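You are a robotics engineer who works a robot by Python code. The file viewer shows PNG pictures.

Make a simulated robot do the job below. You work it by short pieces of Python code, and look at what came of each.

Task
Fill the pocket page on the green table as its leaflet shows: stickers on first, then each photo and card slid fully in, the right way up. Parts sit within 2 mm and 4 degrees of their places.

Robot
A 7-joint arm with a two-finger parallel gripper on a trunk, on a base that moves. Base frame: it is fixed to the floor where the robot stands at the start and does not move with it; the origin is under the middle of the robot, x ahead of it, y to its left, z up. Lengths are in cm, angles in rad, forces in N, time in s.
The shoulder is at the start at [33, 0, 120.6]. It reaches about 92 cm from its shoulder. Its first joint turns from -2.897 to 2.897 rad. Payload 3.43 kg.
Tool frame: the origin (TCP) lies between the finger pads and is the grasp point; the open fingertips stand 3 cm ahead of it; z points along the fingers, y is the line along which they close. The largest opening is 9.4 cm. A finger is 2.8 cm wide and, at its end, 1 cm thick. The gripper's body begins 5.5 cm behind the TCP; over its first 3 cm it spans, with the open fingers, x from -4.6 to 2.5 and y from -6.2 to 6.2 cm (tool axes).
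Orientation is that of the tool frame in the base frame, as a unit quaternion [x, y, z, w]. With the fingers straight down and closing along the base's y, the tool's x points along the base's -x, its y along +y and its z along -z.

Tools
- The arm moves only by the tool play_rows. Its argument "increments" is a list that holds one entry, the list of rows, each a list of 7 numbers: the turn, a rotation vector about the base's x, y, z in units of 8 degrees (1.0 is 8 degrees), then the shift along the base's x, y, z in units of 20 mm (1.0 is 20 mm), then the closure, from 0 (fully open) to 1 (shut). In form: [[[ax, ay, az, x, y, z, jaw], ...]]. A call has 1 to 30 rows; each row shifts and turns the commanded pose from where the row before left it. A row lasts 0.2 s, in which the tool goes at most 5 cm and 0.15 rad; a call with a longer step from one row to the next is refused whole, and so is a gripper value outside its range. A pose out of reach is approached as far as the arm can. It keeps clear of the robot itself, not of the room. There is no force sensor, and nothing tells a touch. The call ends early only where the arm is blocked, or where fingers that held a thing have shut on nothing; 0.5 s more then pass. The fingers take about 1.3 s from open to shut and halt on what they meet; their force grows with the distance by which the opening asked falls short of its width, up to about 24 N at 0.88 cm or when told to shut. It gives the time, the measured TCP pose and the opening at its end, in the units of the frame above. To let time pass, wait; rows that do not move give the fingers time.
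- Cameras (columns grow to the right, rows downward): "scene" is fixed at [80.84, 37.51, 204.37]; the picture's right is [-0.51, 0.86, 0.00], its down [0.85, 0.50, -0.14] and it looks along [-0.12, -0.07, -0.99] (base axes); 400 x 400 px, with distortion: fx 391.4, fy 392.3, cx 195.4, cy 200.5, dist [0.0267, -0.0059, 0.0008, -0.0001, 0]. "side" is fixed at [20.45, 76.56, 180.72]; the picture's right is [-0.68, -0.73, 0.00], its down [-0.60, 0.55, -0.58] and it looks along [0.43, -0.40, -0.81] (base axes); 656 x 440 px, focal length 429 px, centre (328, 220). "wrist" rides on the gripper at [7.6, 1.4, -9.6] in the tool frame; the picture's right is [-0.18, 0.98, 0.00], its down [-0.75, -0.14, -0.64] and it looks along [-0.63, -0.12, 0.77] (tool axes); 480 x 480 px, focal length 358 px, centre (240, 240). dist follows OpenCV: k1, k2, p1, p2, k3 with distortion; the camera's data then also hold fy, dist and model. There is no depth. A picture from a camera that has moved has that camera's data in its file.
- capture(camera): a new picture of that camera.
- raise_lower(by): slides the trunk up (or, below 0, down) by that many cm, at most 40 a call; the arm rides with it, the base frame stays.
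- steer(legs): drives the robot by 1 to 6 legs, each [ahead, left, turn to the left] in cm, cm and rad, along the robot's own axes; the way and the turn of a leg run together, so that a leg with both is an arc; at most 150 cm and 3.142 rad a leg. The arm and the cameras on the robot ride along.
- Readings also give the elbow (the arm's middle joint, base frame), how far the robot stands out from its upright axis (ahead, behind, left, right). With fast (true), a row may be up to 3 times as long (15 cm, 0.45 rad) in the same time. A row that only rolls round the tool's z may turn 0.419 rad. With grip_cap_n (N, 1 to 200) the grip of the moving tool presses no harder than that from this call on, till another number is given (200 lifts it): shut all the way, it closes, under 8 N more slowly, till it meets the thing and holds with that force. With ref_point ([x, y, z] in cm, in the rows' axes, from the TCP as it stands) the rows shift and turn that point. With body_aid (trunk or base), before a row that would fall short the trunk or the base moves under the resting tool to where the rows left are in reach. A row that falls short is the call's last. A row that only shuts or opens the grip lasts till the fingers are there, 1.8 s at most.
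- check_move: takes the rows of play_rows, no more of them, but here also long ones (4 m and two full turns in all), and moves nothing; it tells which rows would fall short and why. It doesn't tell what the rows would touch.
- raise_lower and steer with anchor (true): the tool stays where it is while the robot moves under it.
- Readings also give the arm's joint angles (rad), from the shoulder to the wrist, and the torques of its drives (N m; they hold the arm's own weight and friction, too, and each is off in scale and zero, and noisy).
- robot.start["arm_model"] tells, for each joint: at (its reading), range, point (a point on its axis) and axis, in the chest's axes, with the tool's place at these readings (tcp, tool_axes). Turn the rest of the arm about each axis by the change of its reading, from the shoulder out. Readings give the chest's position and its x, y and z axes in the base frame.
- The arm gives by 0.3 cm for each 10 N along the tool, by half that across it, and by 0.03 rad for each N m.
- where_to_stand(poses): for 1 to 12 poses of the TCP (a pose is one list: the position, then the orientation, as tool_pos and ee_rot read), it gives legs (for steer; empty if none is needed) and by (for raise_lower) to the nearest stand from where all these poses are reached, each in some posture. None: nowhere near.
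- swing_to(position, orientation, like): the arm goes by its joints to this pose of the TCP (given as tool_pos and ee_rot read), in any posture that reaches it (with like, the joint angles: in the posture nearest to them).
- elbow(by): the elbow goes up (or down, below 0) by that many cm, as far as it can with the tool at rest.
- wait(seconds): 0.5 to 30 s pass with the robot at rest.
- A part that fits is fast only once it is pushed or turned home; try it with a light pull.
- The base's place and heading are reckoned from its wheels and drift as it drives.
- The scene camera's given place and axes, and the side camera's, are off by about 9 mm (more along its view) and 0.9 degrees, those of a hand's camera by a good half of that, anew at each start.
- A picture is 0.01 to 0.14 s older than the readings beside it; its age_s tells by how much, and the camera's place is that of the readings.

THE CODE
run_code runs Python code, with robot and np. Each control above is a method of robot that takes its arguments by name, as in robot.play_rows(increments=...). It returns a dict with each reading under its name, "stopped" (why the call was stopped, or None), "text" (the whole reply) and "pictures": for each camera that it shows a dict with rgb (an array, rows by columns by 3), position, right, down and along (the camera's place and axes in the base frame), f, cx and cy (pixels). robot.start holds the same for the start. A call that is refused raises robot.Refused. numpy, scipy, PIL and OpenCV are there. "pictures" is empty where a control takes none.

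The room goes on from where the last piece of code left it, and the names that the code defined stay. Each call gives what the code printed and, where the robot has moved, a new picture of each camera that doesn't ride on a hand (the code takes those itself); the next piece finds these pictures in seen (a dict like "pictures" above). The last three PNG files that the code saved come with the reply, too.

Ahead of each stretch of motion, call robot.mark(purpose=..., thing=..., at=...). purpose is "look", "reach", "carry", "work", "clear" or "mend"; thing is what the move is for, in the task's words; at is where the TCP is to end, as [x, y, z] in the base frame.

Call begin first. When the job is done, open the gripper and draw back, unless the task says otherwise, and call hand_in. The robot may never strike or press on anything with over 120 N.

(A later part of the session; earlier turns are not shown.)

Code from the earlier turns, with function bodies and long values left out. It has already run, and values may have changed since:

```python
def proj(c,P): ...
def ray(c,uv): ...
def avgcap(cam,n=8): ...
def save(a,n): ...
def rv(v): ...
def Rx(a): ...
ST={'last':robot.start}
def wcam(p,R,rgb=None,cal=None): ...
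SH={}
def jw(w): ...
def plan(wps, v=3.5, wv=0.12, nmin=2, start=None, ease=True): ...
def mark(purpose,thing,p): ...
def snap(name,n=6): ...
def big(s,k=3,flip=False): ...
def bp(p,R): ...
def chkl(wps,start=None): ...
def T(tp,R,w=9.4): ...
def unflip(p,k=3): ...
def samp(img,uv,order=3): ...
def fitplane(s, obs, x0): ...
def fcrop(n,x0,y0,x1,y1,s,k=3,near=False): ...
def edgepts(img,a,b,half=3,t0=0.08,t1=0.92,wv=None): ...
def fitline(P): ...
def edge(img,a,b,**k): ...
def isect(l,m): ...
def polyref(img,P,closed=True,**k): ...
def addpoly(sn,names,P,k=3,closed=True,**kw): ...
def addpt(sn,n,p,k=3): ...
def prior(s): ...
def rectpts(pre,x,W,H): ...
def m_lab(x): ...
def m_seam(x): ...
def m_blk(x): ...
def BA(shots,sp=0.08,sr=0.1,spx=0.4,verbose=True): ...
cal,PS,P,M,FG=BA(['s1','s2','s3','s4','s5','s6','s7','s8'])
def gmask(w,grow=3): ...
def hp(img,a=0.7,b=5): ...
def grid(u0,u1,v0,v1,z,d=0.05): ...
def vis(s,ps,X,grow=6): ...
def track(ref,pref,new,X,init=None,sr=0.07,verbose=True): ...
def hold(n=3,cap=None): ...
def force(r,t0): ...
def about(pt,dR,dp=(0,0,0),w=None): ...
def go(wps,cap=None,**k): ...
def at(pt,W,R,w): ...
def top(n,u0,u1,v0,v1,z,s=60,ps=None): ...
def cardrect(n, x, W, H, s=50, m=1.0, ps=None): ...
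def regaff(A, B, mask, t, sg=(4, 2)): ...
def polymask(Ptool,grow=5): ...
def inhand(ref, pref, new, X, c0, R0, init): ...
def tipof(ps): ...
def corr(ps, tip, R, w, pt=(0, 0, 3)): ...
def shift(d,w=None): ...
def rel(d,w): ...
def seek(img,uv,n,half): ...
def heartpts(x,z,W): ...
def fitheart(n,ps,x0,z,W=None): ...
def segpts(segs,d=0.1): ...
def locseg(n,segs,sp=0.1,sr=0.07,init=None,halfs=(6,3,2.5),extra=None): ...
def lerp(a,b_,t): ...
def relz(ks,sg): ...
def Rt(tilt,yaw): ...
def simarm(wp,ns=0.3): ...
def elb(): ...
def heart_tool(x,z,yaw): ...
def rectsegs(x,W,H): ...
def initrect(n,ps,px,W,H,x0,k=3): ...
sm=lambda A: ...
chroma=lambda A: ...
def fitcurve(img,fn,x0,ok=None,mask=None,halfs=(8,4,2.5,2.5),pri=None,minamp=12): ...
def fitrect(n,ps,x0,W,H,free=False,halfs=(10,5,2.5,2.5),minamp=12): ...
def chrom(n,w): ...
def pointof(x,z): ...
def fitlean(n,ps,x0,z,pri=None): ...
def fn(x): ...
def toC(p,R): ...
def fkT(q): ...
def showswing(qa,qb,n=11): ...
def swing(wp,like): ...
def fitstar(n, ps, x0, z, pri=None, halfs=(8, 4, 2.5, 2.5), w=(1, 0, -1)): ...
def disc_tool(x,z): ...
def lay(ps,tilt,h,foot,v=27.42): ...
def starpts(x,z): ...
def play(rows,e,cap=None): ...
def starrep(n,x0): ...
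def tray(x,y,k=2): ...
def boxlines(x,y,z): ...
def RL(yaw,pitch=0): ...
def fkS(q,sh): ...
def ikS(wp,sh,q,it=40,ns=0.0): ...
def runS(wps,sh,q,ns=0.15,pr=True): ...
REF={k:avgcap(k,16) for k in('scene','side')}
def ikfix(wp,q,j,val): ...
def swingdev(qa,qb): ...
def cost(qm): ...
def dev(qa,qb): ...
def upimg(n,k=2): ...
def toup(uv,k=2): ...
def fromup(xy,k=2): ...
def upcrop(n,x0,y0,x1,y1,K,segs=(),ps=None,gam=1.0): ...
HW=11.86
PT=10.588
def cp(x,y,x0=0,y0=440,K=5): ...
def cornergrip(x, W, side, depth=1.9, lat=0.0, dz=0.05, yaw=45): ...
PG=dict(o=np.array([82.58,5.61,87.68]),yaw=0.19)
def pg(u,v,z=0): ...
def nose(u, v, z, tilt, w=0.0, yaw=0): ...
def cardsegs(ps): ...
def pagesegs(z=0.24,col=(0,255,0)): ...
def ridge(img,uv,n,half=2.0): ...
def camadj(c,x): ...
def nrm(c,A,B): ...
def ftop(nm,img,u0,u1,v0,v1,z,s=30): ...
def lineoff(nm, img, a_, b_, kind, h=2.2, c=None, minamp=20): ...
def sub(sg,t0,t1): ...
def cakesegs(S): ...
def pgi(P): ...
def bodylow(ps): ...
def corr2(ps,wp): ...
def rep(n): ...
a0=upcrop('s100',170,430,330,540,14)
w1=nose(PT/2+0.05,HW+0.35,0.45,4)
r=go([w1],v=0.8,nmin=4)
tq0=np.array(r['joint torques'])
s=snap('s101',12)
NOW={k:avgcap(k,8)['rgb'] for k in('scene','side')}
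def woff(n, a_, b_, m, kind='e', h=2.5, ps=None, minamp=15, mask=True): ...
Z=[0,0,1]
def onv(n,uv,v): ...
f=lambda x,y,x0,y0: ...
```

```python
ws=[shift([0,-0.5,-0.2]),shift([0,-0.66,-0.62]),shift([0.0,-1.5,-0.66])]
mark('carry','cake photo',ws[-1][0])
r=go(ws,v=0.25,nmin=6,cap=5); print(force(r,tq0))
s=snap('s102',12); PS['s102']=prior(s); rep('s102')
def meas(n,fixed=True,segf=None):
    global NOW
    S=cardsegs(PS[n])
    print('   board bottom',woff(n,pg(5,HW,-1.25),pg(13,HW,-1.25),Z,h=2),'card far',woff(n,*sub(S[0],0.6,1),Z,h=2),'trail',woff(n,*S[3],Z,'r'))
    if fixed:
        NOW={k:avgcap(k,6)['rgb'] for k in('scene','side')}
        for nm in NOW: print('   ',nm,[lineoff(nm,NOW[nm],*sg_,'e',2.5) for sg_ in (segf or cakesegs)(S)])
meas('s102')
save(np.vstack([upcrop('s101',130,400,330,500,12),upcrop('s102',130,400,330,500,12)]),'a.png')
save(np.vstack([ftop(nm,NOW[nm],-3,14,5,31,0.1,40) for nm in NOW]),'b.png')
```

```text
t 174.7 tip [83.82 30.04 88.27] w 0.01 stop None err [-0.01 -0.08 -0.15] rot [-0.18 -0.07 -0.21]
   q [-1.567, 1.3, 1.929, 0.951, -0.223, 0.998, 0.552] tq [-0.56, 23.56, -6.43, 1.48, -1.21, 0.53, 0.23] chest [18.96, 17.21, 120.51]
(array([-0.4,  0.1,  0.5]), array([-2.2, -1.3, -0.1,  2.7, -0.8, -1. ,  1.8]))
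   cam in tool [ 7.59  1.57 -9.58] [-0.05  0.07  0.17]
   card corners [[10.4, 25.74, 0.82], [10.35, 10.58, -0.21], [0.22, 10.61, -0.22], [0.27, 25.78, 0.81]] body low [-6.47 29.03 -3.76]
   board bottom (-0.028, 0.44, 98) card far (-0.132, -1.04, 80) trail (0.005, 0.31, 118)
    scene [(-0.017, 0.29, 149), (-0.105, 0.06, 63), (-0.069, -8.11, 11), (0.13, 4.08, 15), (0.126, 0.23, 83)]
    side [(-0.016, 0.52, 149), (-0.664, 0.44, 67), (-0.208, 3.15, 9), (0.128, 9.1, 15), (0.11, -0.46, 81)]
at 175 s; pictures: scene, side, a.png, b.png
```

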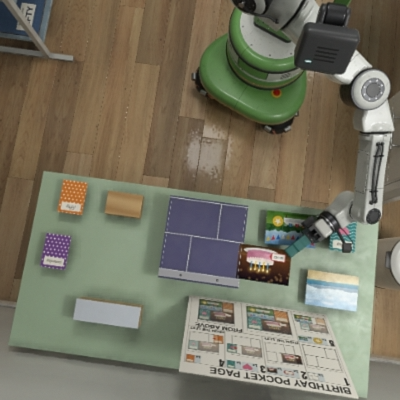

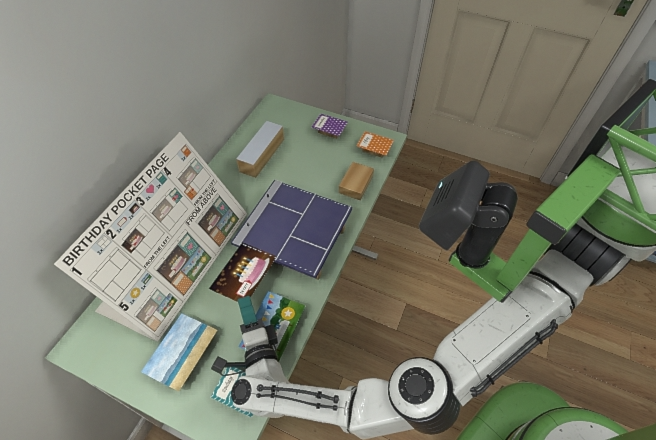

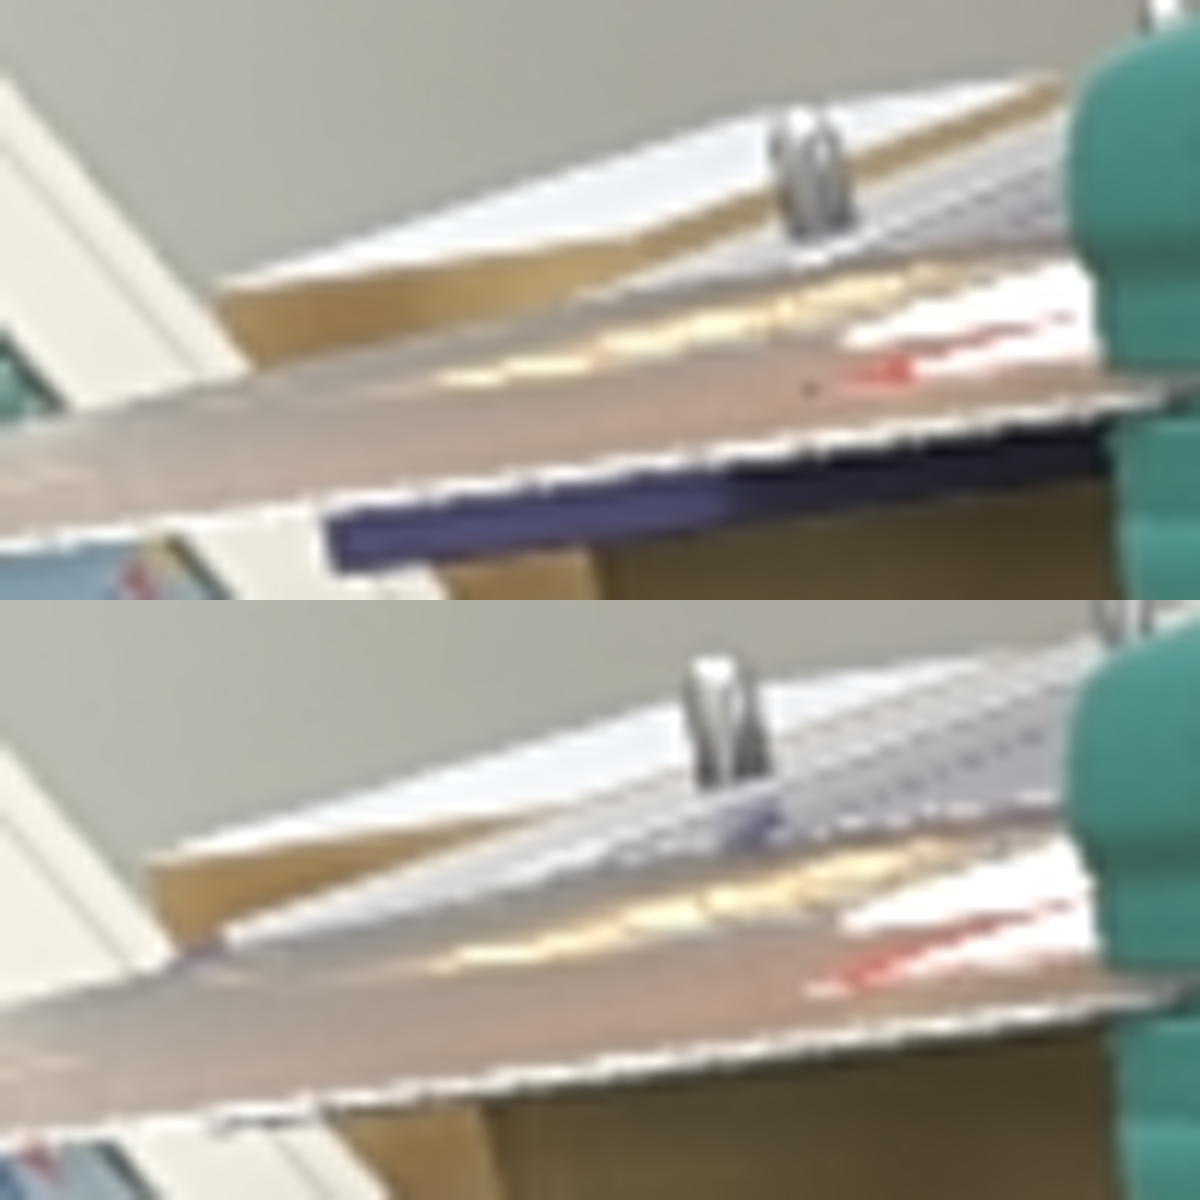

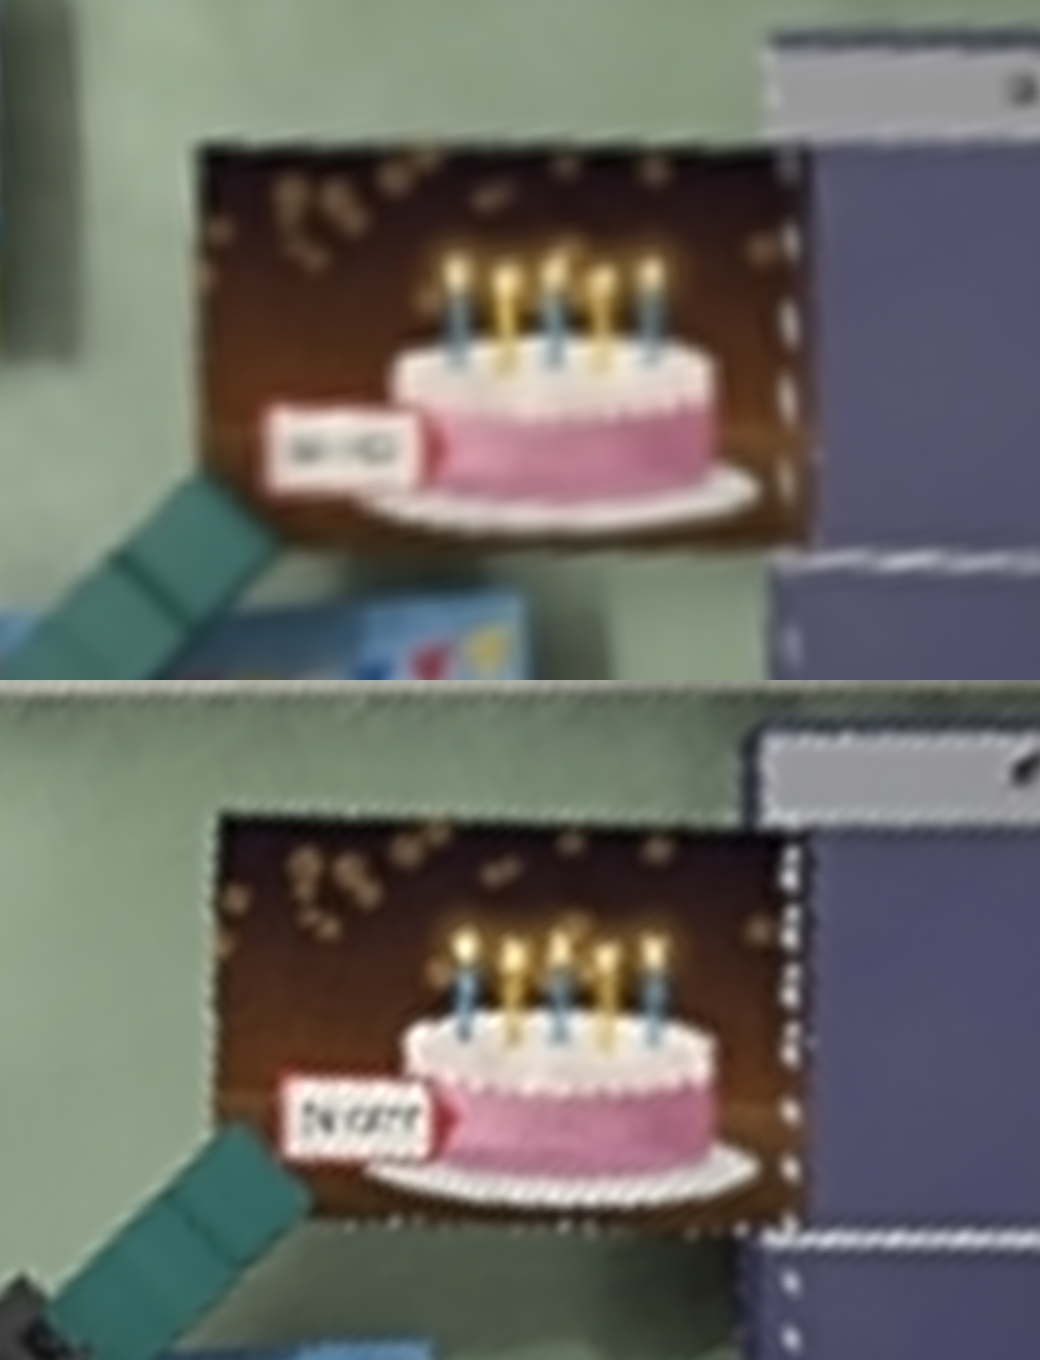

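```python
def pitchmove(dp,dx=0,dU=0,w=None,base=None):
    p,R,w0=base or ST['cmd']; c=p+R@[0,0,2.6]; R2=rv(R[:,0]*np.radians(dx))@Rx(dU)@R
    return (c+np.array(dp)-R2@[0,0,2.6],R2,w0 if w is None else w)
w1=pitchmove([0,-1.2,-0.22],2.6,-1.0); print(bodylow(ST['cmd']),bodylow(w1),w1[1][:,2].round(3))
mark('carry','cake photo',w1[0])
r=go([w1],v=0.3,nmin=4,cap=3); print(force(r,tq0))
s=snap('s103',12); PS['s103']=prior(s); rep('s103'); meas('s103')
save(np.vstack([upcrop(n,0,400,400,530,7) for n in('s101','s102','s103')]),'a.png')
save(np.vstack([ftop(nm,NOW[nm],-3,14,5,31,0.1,30) for nm in NOW]),'b.png')
```

```text
[-6.48 29.11 -3.71] [-6.63 27.95 -3.62] [ 0.709 -0.7   -0.082]
t 176.1 tip [83.73 29.07 88.18] w 0.01 stop None err [-0.1   0.16 -0.01] rot [-0.05 -0.15 -0.22]
   q [-1.574, 1.321, 1.95, 1.014, -0.229, 0.935, 0.543] tq [0.37, 23.12, -6.32, 1.41, -0.98, 0.53, 0.26] chest [18.96, 17.21, 120.51]
(array([-0.9,  1. ,  1.4]), array([-1.1, -0.9, -1.2,  1.3,  0.6, -0.4,  2.4]))
   cam in tool [ 7.61  1.31 -9.33] [-0.24  0.08  0.08]
   card corners [[10.42, 24.71, 0.36], [10.37, 9.56, -0.89], [0.25, 9.57, -0.59], [0.29, 24.72, 0.66]] body low [-6.59 28.01 -3.65]
   board bottom (0.111, -1.89, 24) card far (0.123, -2.08, 69) trail (0.048, 0.94, 64)
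    scene [(0.016, 0.32, 149), (-0.072, 0.35, 99), (0.007, 3.61, 11), (0.042, -1.0, 14), (0.085, 0.47, 84)]
    side [(0.222, 1.24, 148), (0.336, -1.06, 97), (-0.245, -1.41, 11), (0.086, 11.45, 14), (-0.018, -1.3, 81)]
at 176 s; pictures: scene, side, a.png, b.png
```

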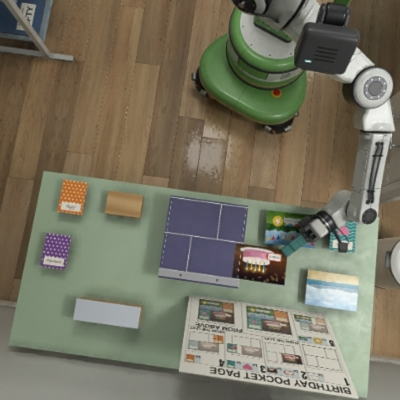

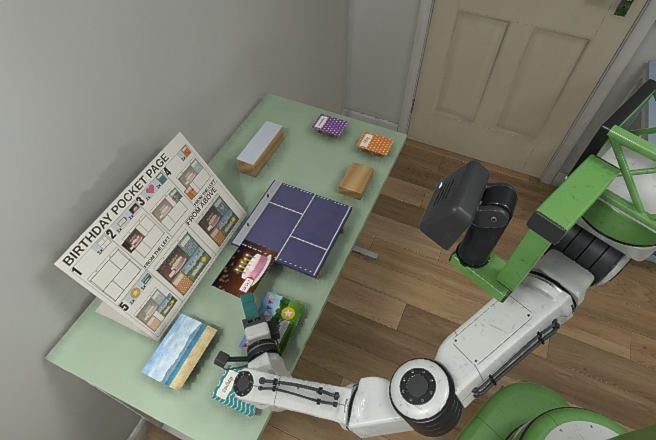

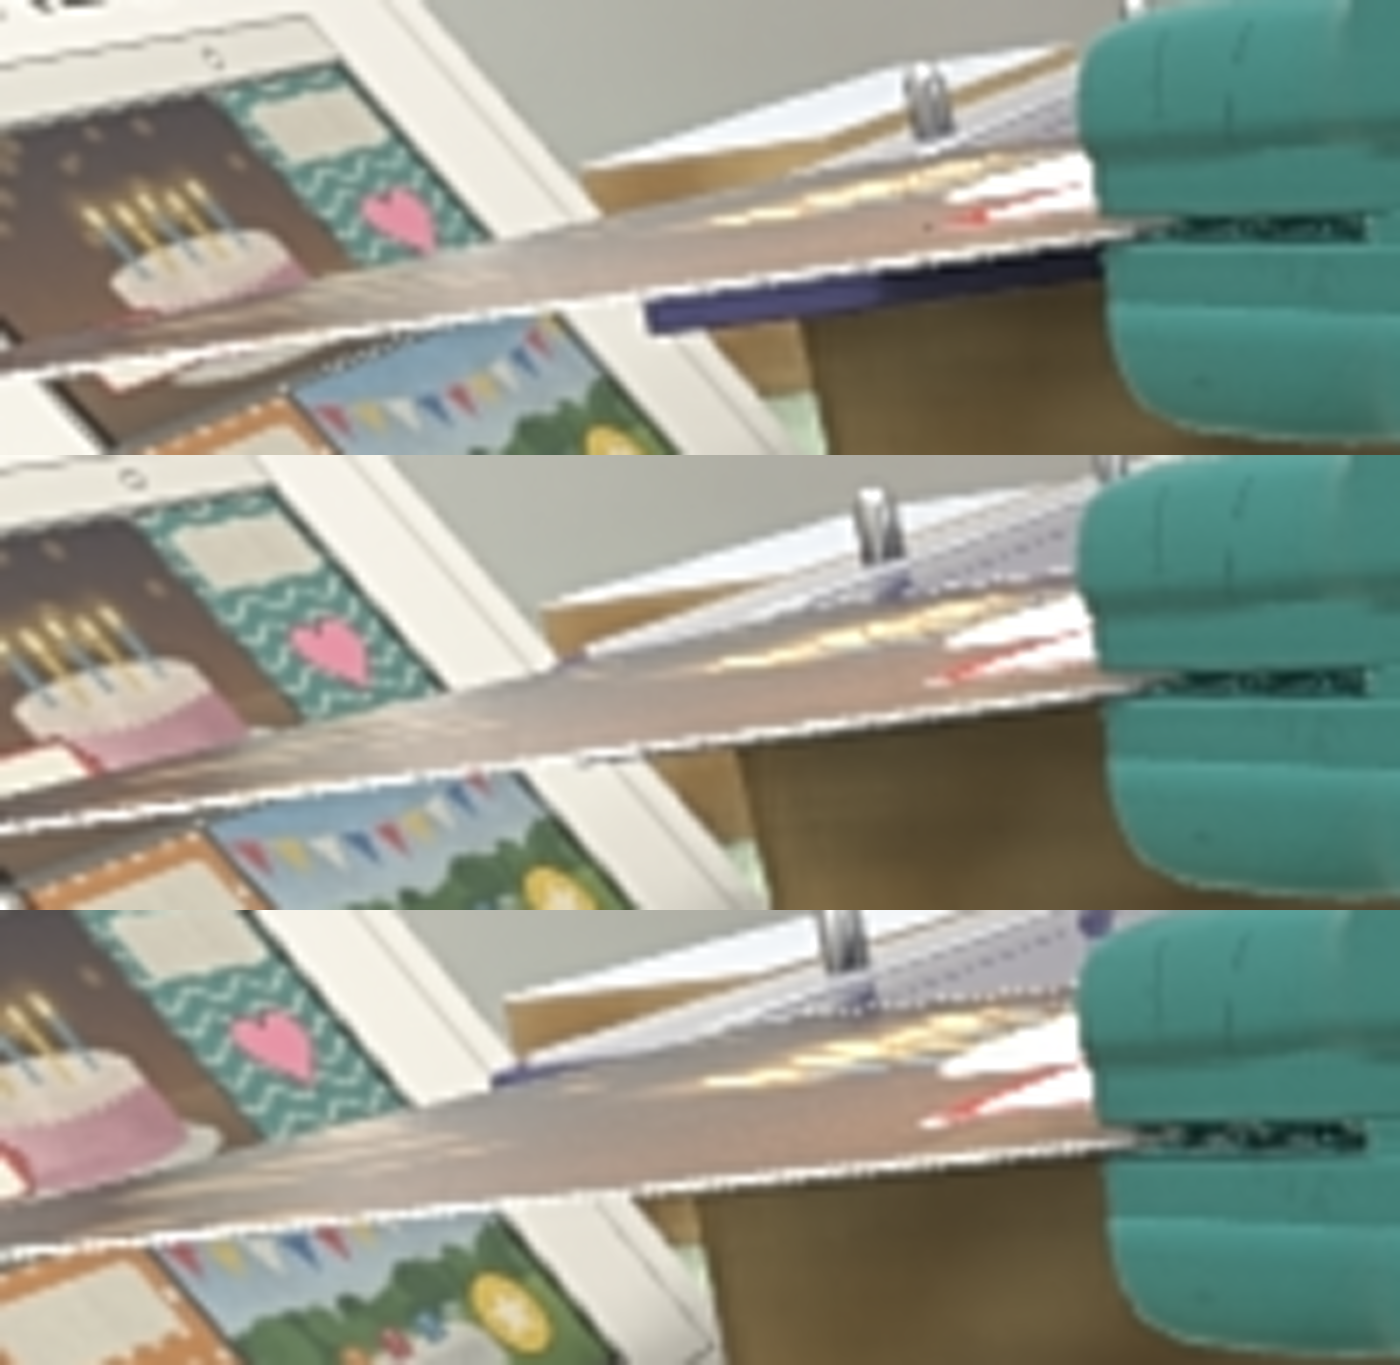

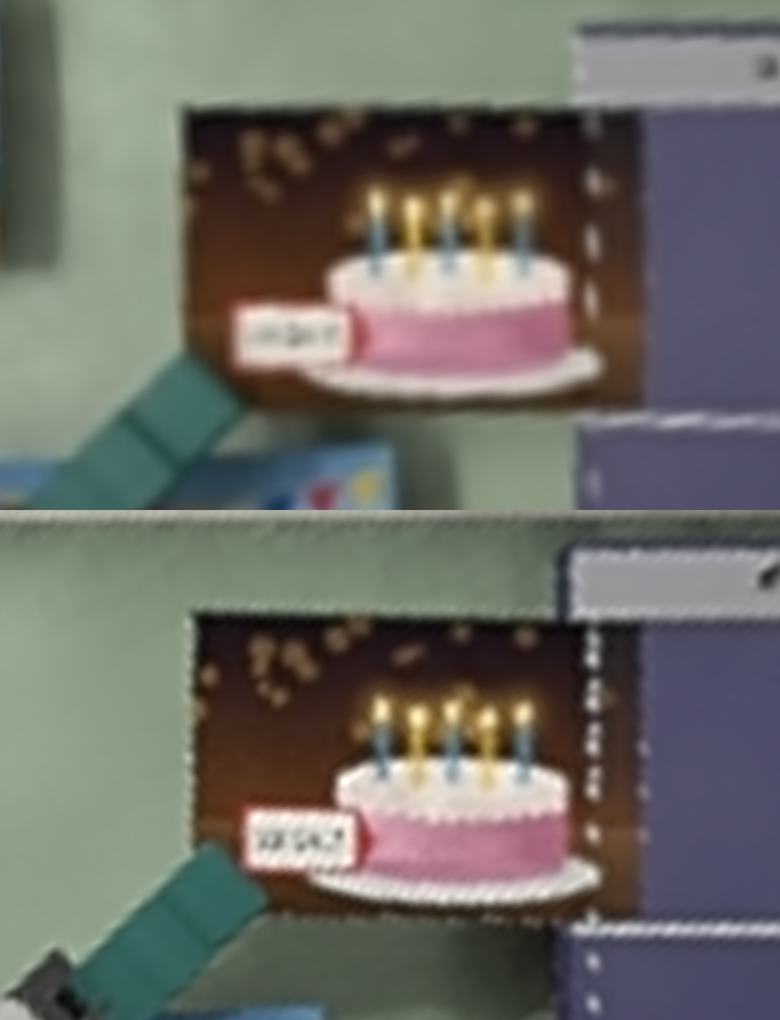

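```python
w1=pitchmove([0,-1.8,-0.28],2.2,-0.3); w2=pitchmove([0.01,-5.0,-0.46],3.5,-0.6); print(bodylow(w1),bodylow(w2))
mark('carry','cake photo',w2[0])
r=go([w1,w2],v=0.7,nmin=6); print(force(r,tq0))
s=snap('s104',12); PS['s104']=prior(s); rep('s104'); meas('s104'); print('tip page',pgi(tipof(PS['s104'])).round(2))
save(np.vstack([upcrop(n,0,360,480,560,6) for n in('s103','s104')]),'a.png')
save(np.vstack([ftop(nm,NOW[nm],-13,14,0,36,0.1,22) for nm in NOW]),'b.png')
```

```text
[-6.75 26.23 -3.59] [-6.82 23.06 -3.6 ]
t 178.3 tip [83.74 23.99 87.83] w 0.13 stop None err [-0.11  0.05  0.11] rot [-0.34 -0.11  0.15]
   q [-1.583, 1.361, 1.998, 1.21, -0.284, 0.742, 0.585] tq [-0.38, 22.71, -6.75, 1.58, -0.81, 0.55, 0.22] chest [19.01, 17.17, 120.68]
(array([-0.2,  0.6,  1.2]), array([-2.3, -2.6, -3.6,  2.4,  2.9, -0.9,  1.6]))
   cam in tool [ 7.61  1.36 -9.36] [-0.04  0.05 -0.01]
   card corners [[10.33, 19.75, -0.39], [10.35, 4.64, -2.07], [0.25, 4.55, -1.32], [0.23, 19.65, 0.36]] body low [-6.86 23.01 -3.54]
   board bottom (-0.096, -0.01, 123) card far (nan, nan, 0) trail (0.065, -0.25, 23)
    scene [(0.084, 0.57, 149), (-0.545, 10.08, 29), (0.098, -4.73, 11), (0.145, 5.41, 14), (0.022, -0.21, 83)]
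    side [(0.592, 2.85, 98), (-1.405, 1.9, 36), (-0.495, 4.43, 11), (0.083, 7.08, 11), (-0.163, -2.53, 78)]
tip page [ 1.29 18.31  0.11]
at 178 s; pictures: scene, side, a.png, b.png
```

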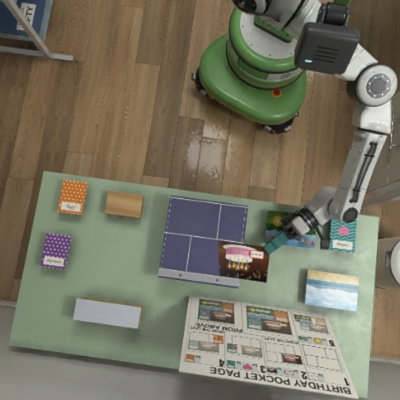

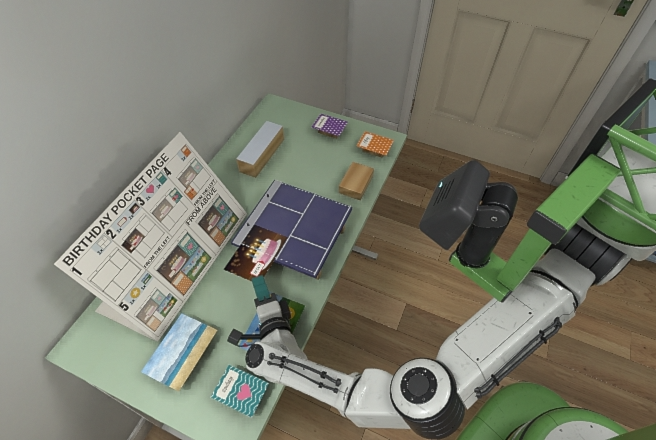

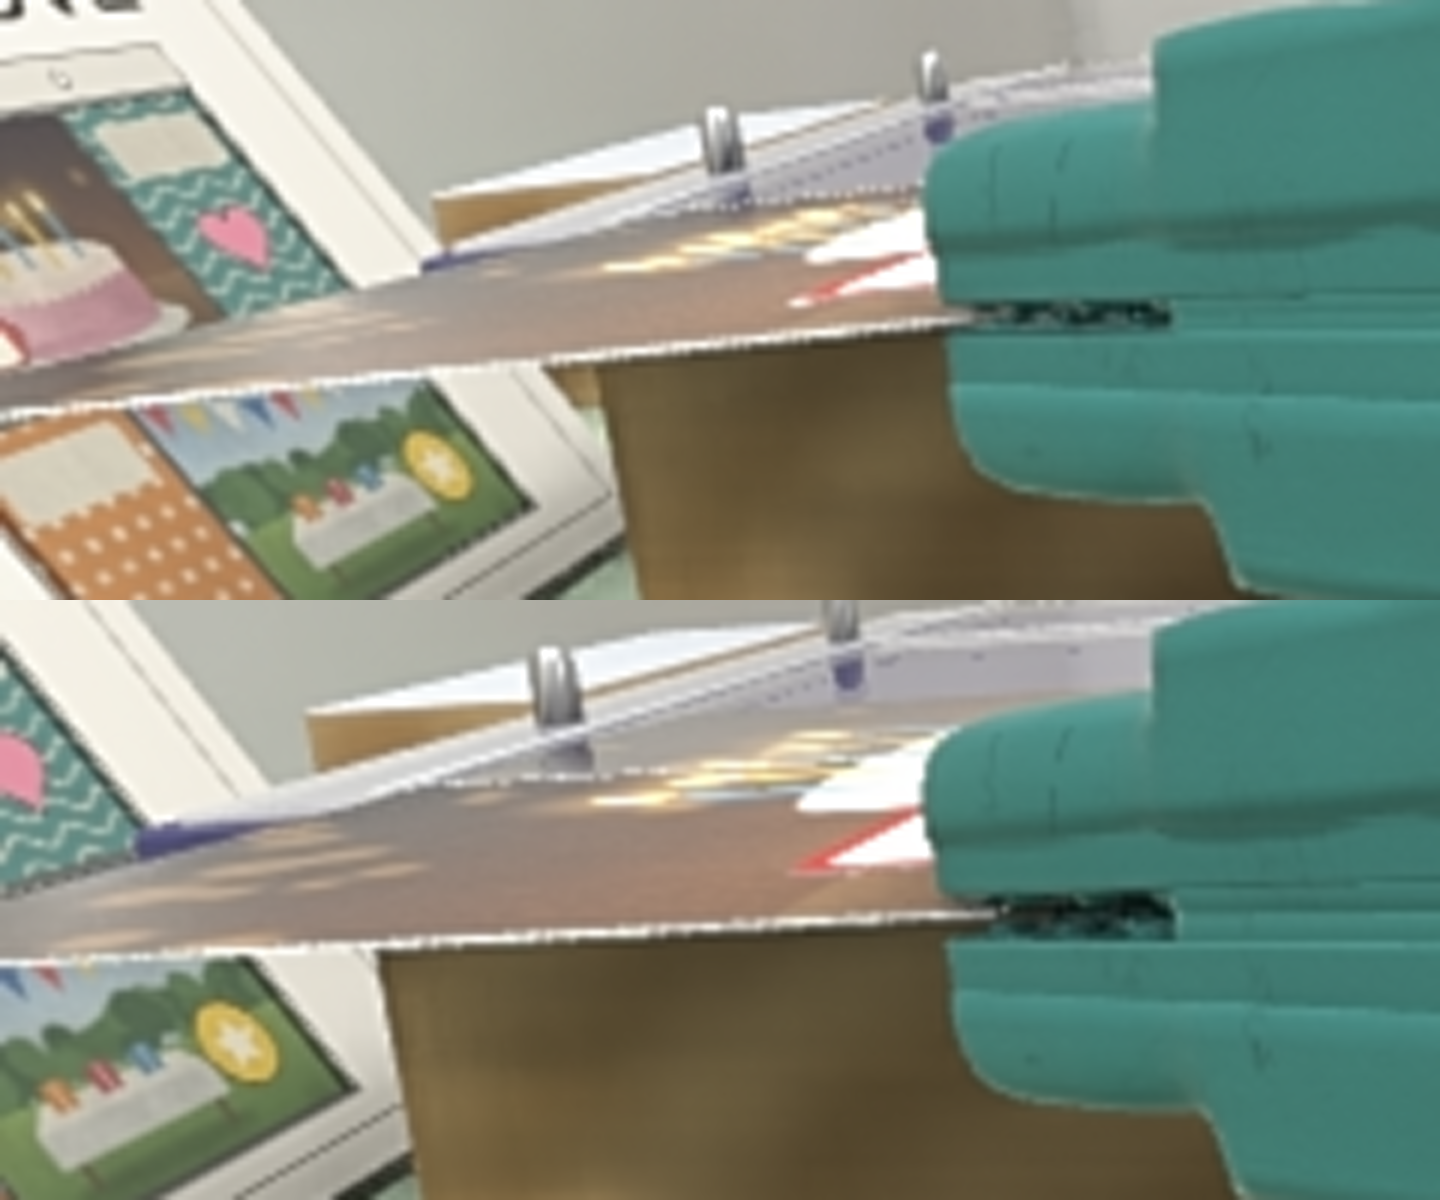

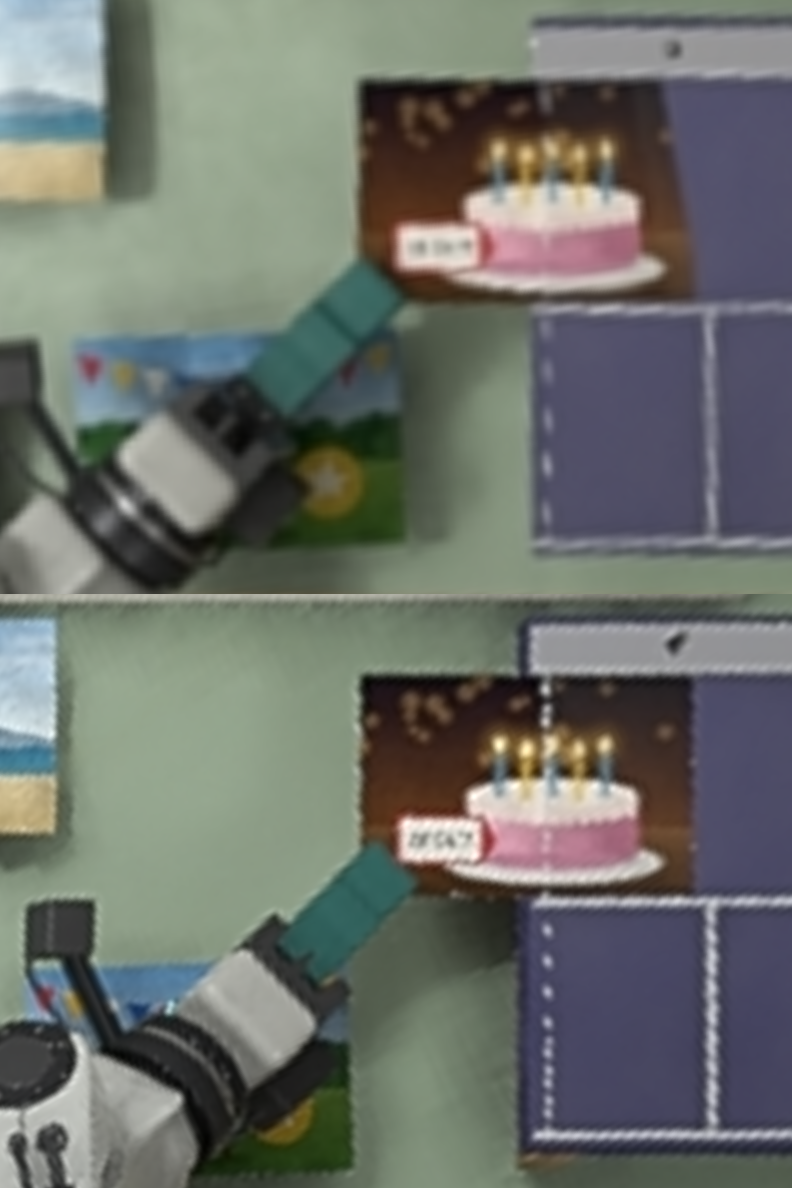

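```python
w2=pitchmove([0.0,-4.9,-0.06],-0.3,0); print(bodylow(w2))
mark('carry','cake photo',w2[0])
r=go([w2],v=0.8,nmin=6,cap=2); print(force(r,tq0))
s=snap('s105',12); PS['s105']=prior(s); rep('s105'); meas('s105'); print('tip page',pgi(tipof(PS['s105'])).round(2))
save(np.vstack([upcrop(n,0,360,480,560,6) for n in('s104','s105')]),'a.png')
save(np.vstack([ftop(nm,NOW[nm],-13,14,-6,30,0.1,22) for nm in NOW]),'b.png')
```

```text
[-6.82 18.15 -3.7 ]
t 180.1 tip [83.95 18.95 87.61] w 0.16 stop None err [ 0.1  -0.08 -0.03] rot [-0.22  0.09  0.11]
   q [-1.576, 1.34, 1.981, 1.332, -0.302, 0.611, 0.632] tq [0.26, 20.97, -7.86, 2.36, -0.86, 0.7, 0.31] chest [19.01, 17.17, 120.68]
(array([-1.6,  2.4,  0.6]), array([-4.3, -7.1, -6.1,  2.9,  4.9, -1.1,  3.4]))
   cam in tool [ 7.64  1.39 -9.68] [ 0.19 -0.14 -0.03]
   card corners [[10.41, 14.77, -0.53], [10.41, -0.35, -2.18], [0.31, -0.42, -1.43], [0.31, 14.69, 0.22]] body low [-6.78 18.04 -3.7 ]
   board bottom (-0.05, 0.07, 112) card far (nan, nan, 0) trail (0.056, 3.03, 24)
    scene [(0.045, 0.66, 149), (-0.045, 0.42, 99), (0.085, -8.11, 11), (0.105, 0.65, 15), (0.198, 0.76, 84)]
    side [(0.649, 3.51, 77), (-1.352, -1.29, 34), (-0.531, 0.63, 11), (0.414, 16.64, 8), (-0.078, -2.66, 78)]
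tip page [ 1.37 13.34 -0.03]
at 180 s; pictures: scene, side, a.png, b.png
```

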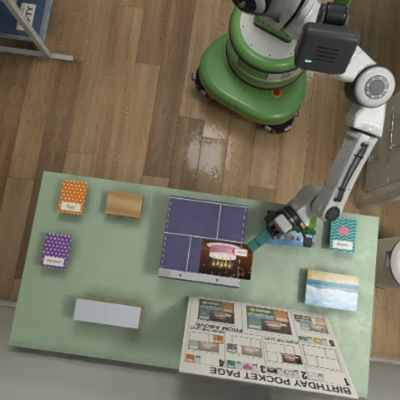

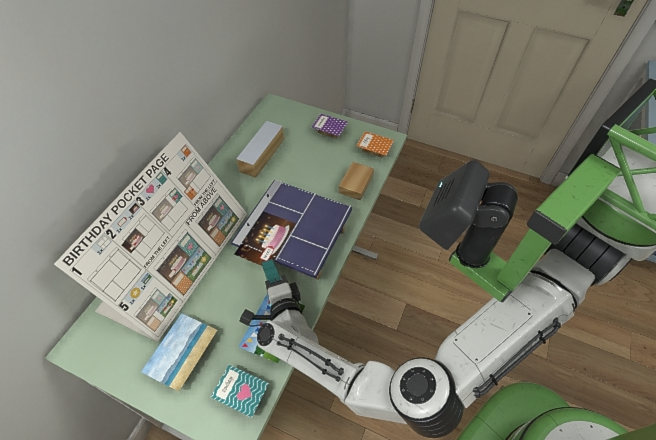

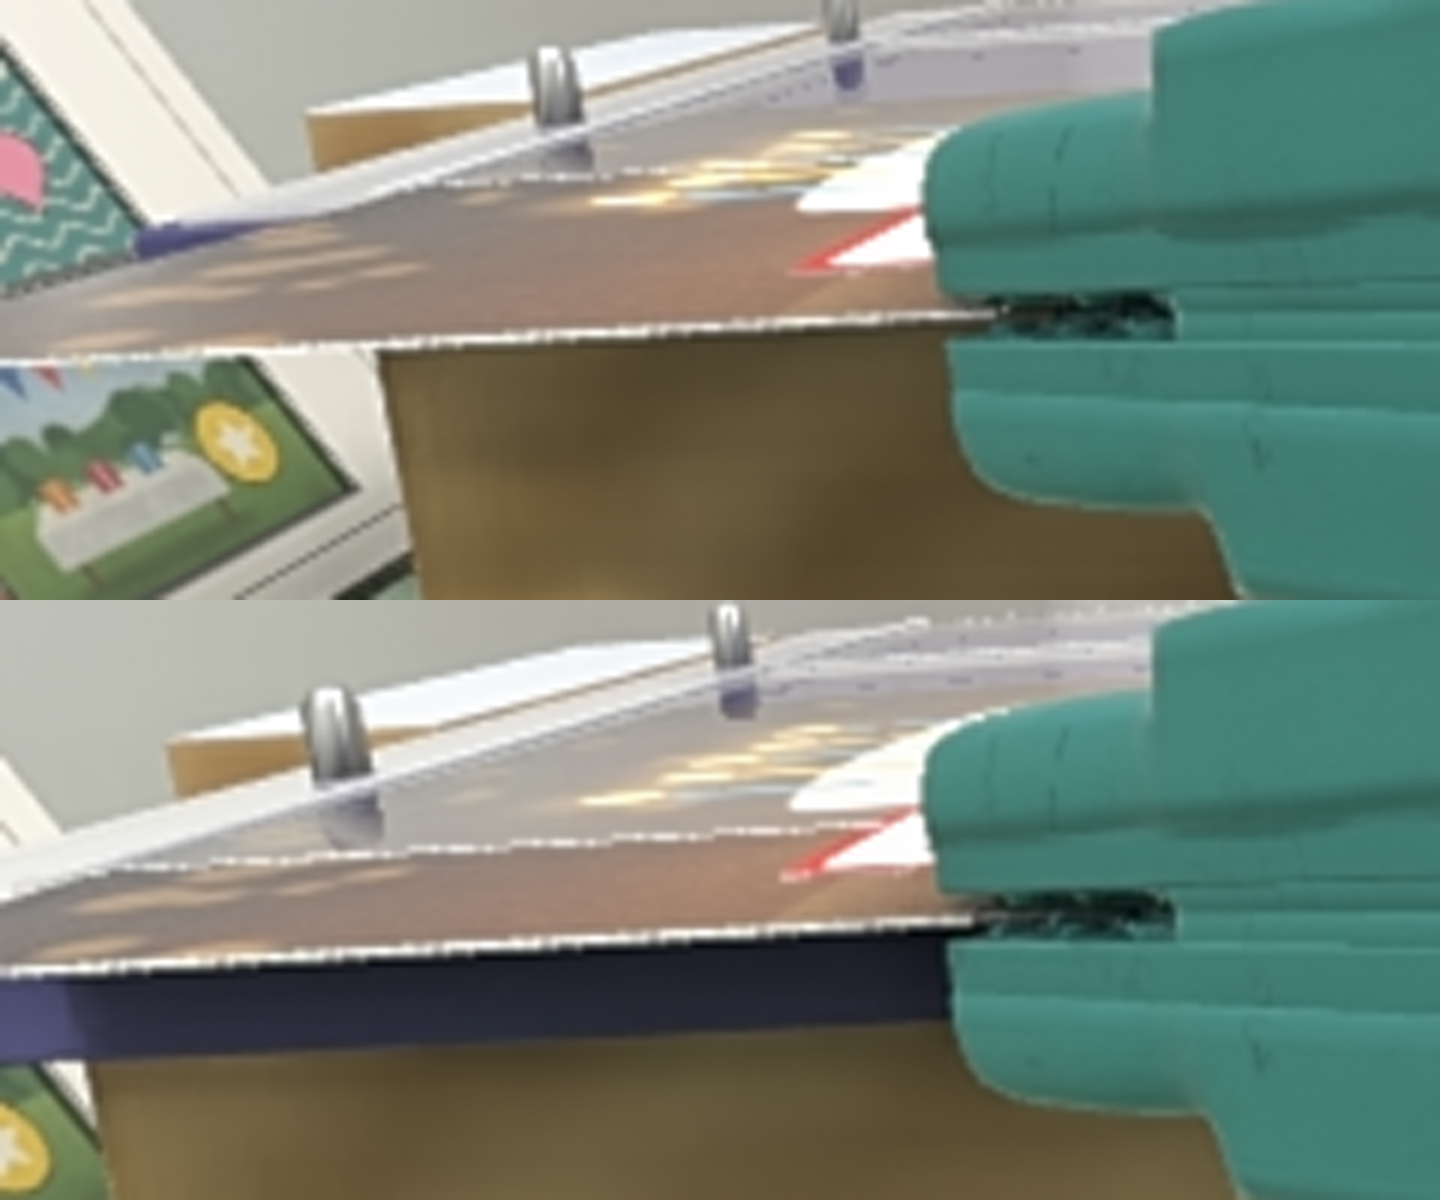

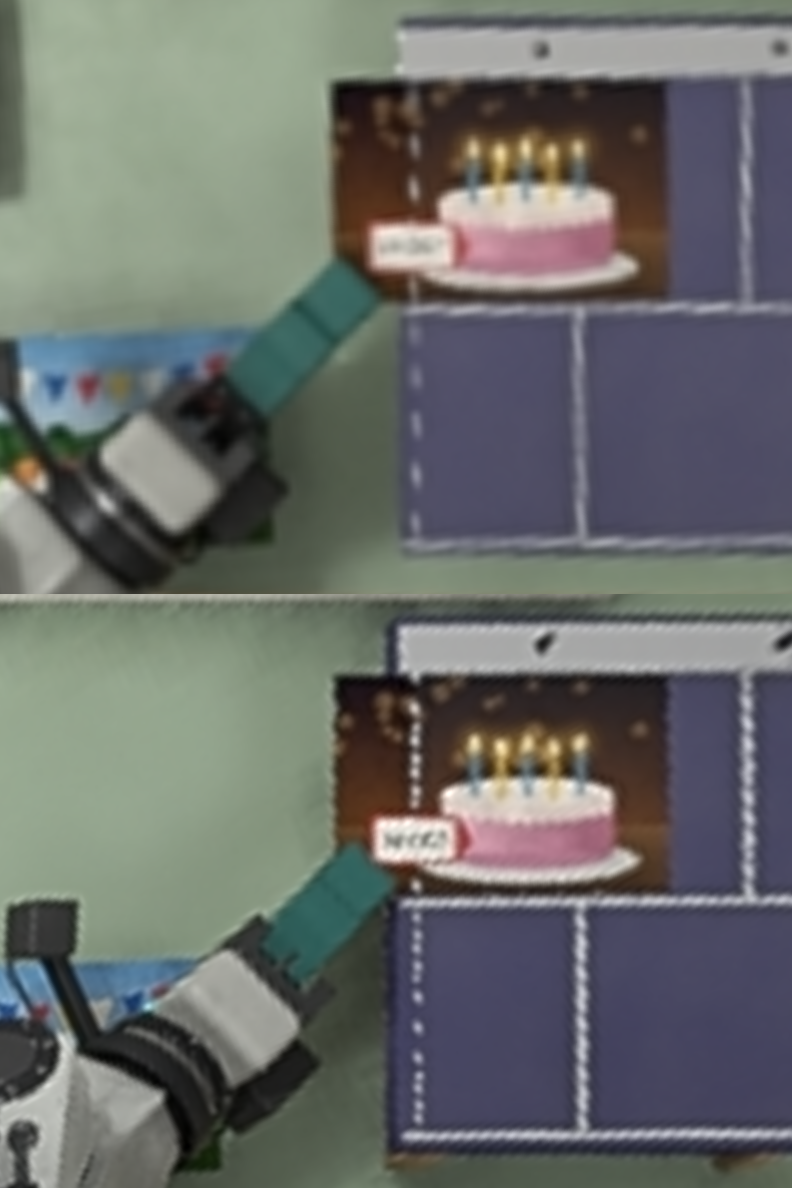

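```python
def PCt(side,w): return np.array([-side*1.4,w/2,3.05])
def pusher(u,v,z,side,w=2.2,pitch=18):
    R=RL(-side*45+PG['yaw'],pitch); return (pg(u,v,z)-R@PCt(side,w),R,w)
def pcpos(n,side): ps=PS[n]; return pgi(ps[0]+ps[1]@PCt(side,SH[n]['r']['gripper_width'])).round(3)
w2=pusher(4.5,14.72,0.4,1); print(bodylow(w2))
mark('reach','cake photo',w2[0])
e0=shift([0,0,0],2.2); rows,e=plan([w2],v=1.2,wv=0.06,nmin=4,start=e0)
r=play([[0,0,0,0,0,0,jw(2.2)]]+rows,e,cap=20); tq0=np.array(r['joint torques'])
s=snap('s106',12); PS['s106']=prior(s); print('corner',pcpos('s106',1))
print('board bottom',woff('s106',pg(5,HW,-1.25),pg(13,HW,-1.25),Z,h=2),'trailing edge',woff('s106',pg(1,14.87,0),pg(10,14.87,0),[0,1,0],'r',4),'film edge',woff('s106',pg(5,11.2,0.2),pg(10,11.2,0.2),[0,1,0],'r',3))
def padsegs(n,side=1):
    ps=PS[n]; w=SH[n]['r']['gripper_width']; P=[ps[0]+ps[1]@[x,w/2,z] for x,z in((1.4,1.5),(1.4,3.05),(-1.4,3.05),(-1.4,1.5))]
    return [(P[i],P[i+1],(255,255,0)) for i in range(3)]
save(upcrop('s106',0,300,560,660,5,padsegs('s106')+[(pg(0.23,14.87,0),pg(10.36,14.87,0))]),'a.png')
NOW={k:avgcap(k,6)['rgb'] for k in('scene','side')}
for nm in NOW: print(nm,'trail',lineoff(nm,NOW[nm],pg(6,14.87,0),pg(10,14.87,0),'e'),'lead',lineoff(nm,NOW[nm],pg(1,-.33,0),pg(10,-.33,0),'e'))
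save(np.vstack([ftop(nm,NOW[nm],-5,14,-6,24,0.1,28) for nm in NOW]),'b.png')
```

```text
[-3.34 21.   -2.51]
t 182.8 tip [87.7  21.58 87.02] w 2.25 stop None err [-0.03 -0.02 -0.03] rot [-0.2   0.14 -0.35]
   q [-1.478, 1.412, 1.943, 1.241, -0.01, 0.565, 0.258] tq [-0.7, 23.36, -7.77, 1.25, -0.84, 0.29, 0.17] chest [18.99, 17.21, 120.44]
   cam in tool [ 7.49  1.43 -9.55] [-0.08  0.19  0.2 ]
corner [ 4.484 14.605  0.486]
board bottom (0.034, -0.12, 155) trailing edge (0.038, 0.2, 134) film edge (0.305, 3.27, 28)
scene trail (-0.039, 0.7, 38) lead (-0.083, 0.92, 87)
side trail (-0.089, 1.35, 38) lead (-0.122, 0.44, 87)
at 183 s; pictures: scene, side, a.png, b.png
```

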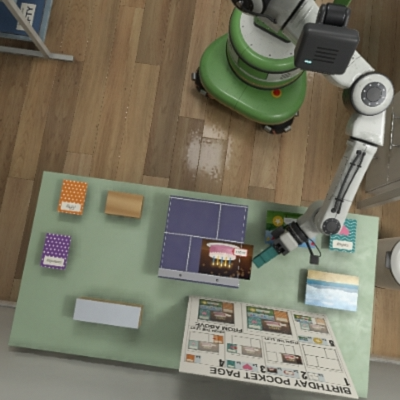

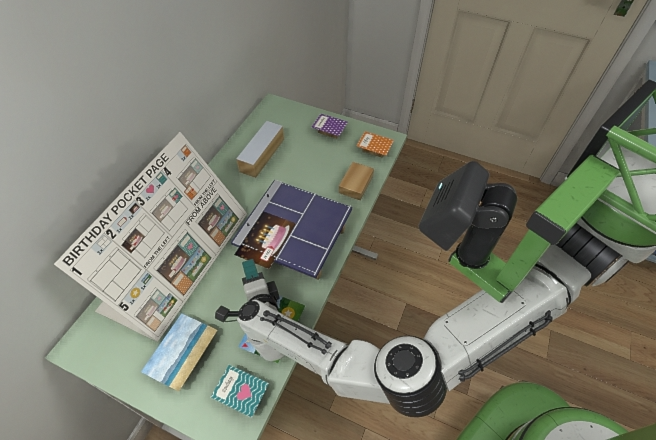

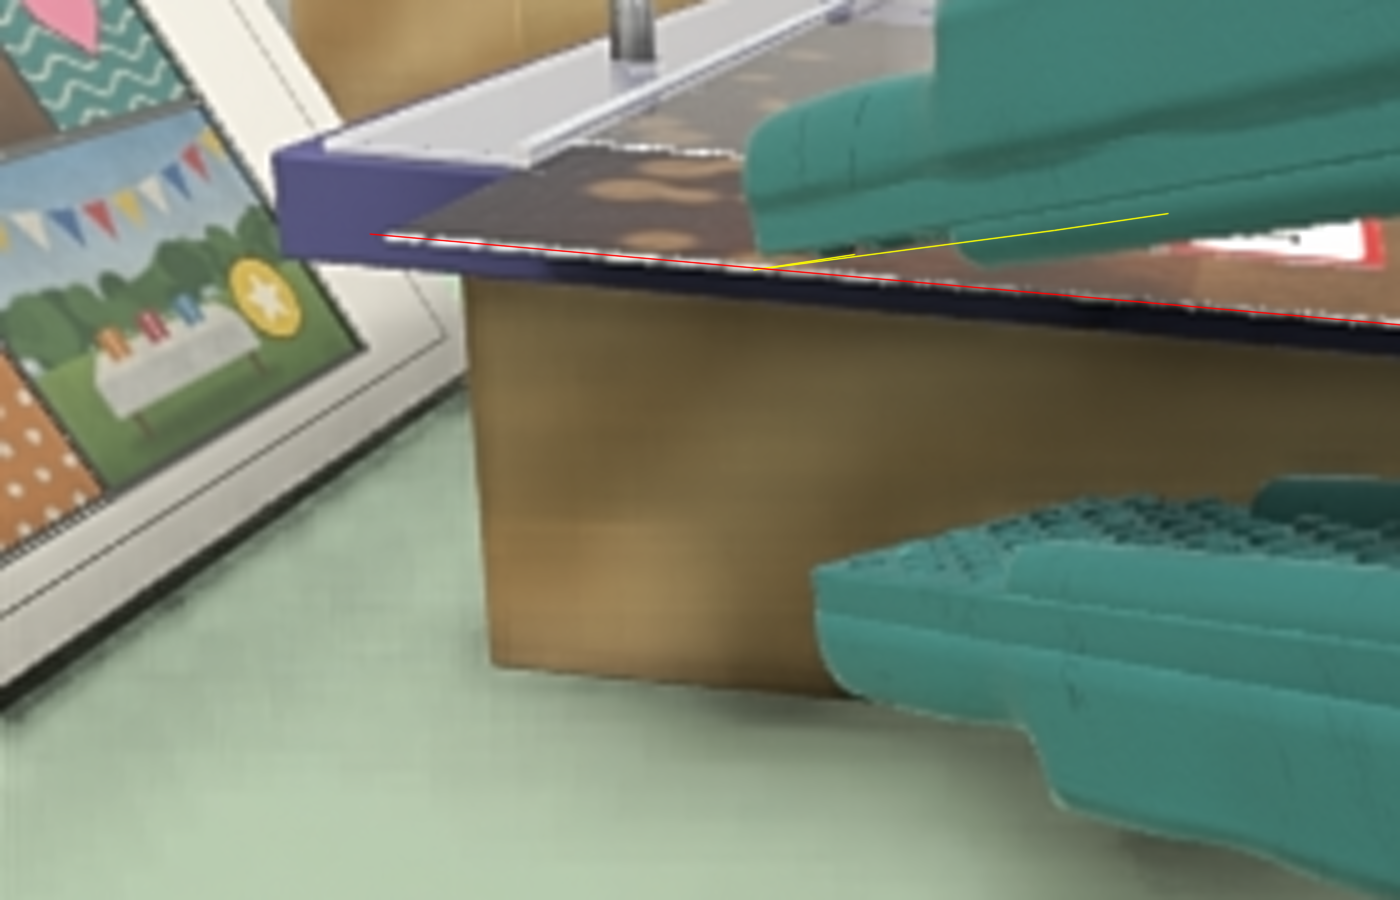

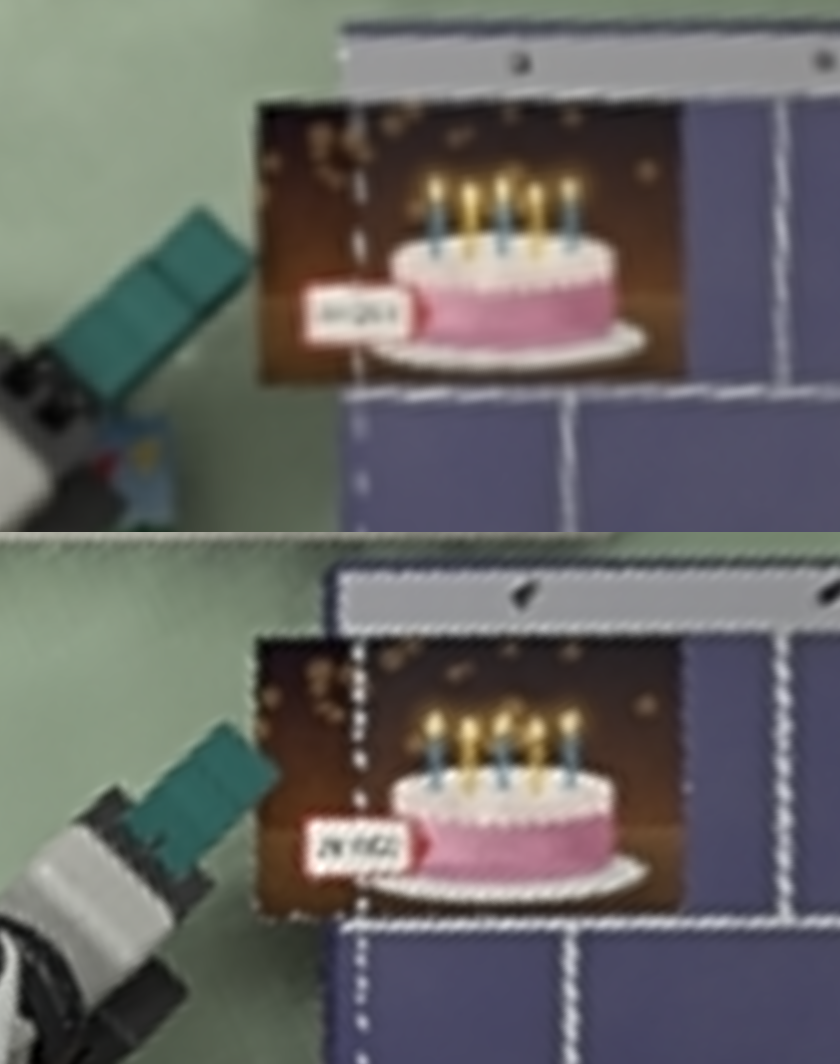

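```python
w1=shift([0,0.03,-0.58]); w2=shift([0.005,-2.0,-0.58])
mark('work','cake photo',w2[0])
rows1,e1=plan([w1],v=0.3,nmin=3); rows2,e2=plan([w2],v=0.5,nmin=4,start=e1)
r=play(rows1+rows2,e2); print(force(r,tq0))
s=snap('s107',12); PS['s107']=prior(s); print('corner',pcpos('s107',1))
print('board bottom',woff('s107',pg(5,HW,-1.25),pg(13,HW,-1.25),Z,h=2))
save(upcrop('s107',0,300,560,560,5),'a.png')
NOW={k:avgcap(k,6)['rgb'] for k in('scene','side')}
for nm in NOW: print(nm,'lead',lineoff(nm,NOW[nm],pg(1,-2.4,0),pg(10,-2.4,0),'e'))
save(np.vstack([ftop(nm,NOW[nm],-5,14,-6,24,0.1,28) for nm in NOW]),'b.png')
```

```text
t 184.9 tip [87.7  19.7  86.42] w 2.24 stop None err [-0.04  0.1  -0.07] rot [-0.32 -0.07 -0.22]
   q [-1.47, 1.398, 1.943, 1.276, -0.012, 0.517, 0.271] tq [0.23, 22.0, -7.25, 2.0, -0.62, 0.34, 0.16] chest [18.98, 17.21, 120.44]
(array([-0.6,  1.6,  2. ]), array([-0.4, -0.6, -1.1,  0.8,  1.5, -0.1, -0.2]))
   cam in tool [ 7.72  1.48 -9.58] [0.03 0.03 0.17]
corner [ 4.511 12.789 -0.117]
board bottom (-0.034, -0.1, 151)
scene lead (nan, nan, 0)
side lead (0.726, 0.51, 88)
at 185 s; pictures: scene, side, a.png, b.png
```

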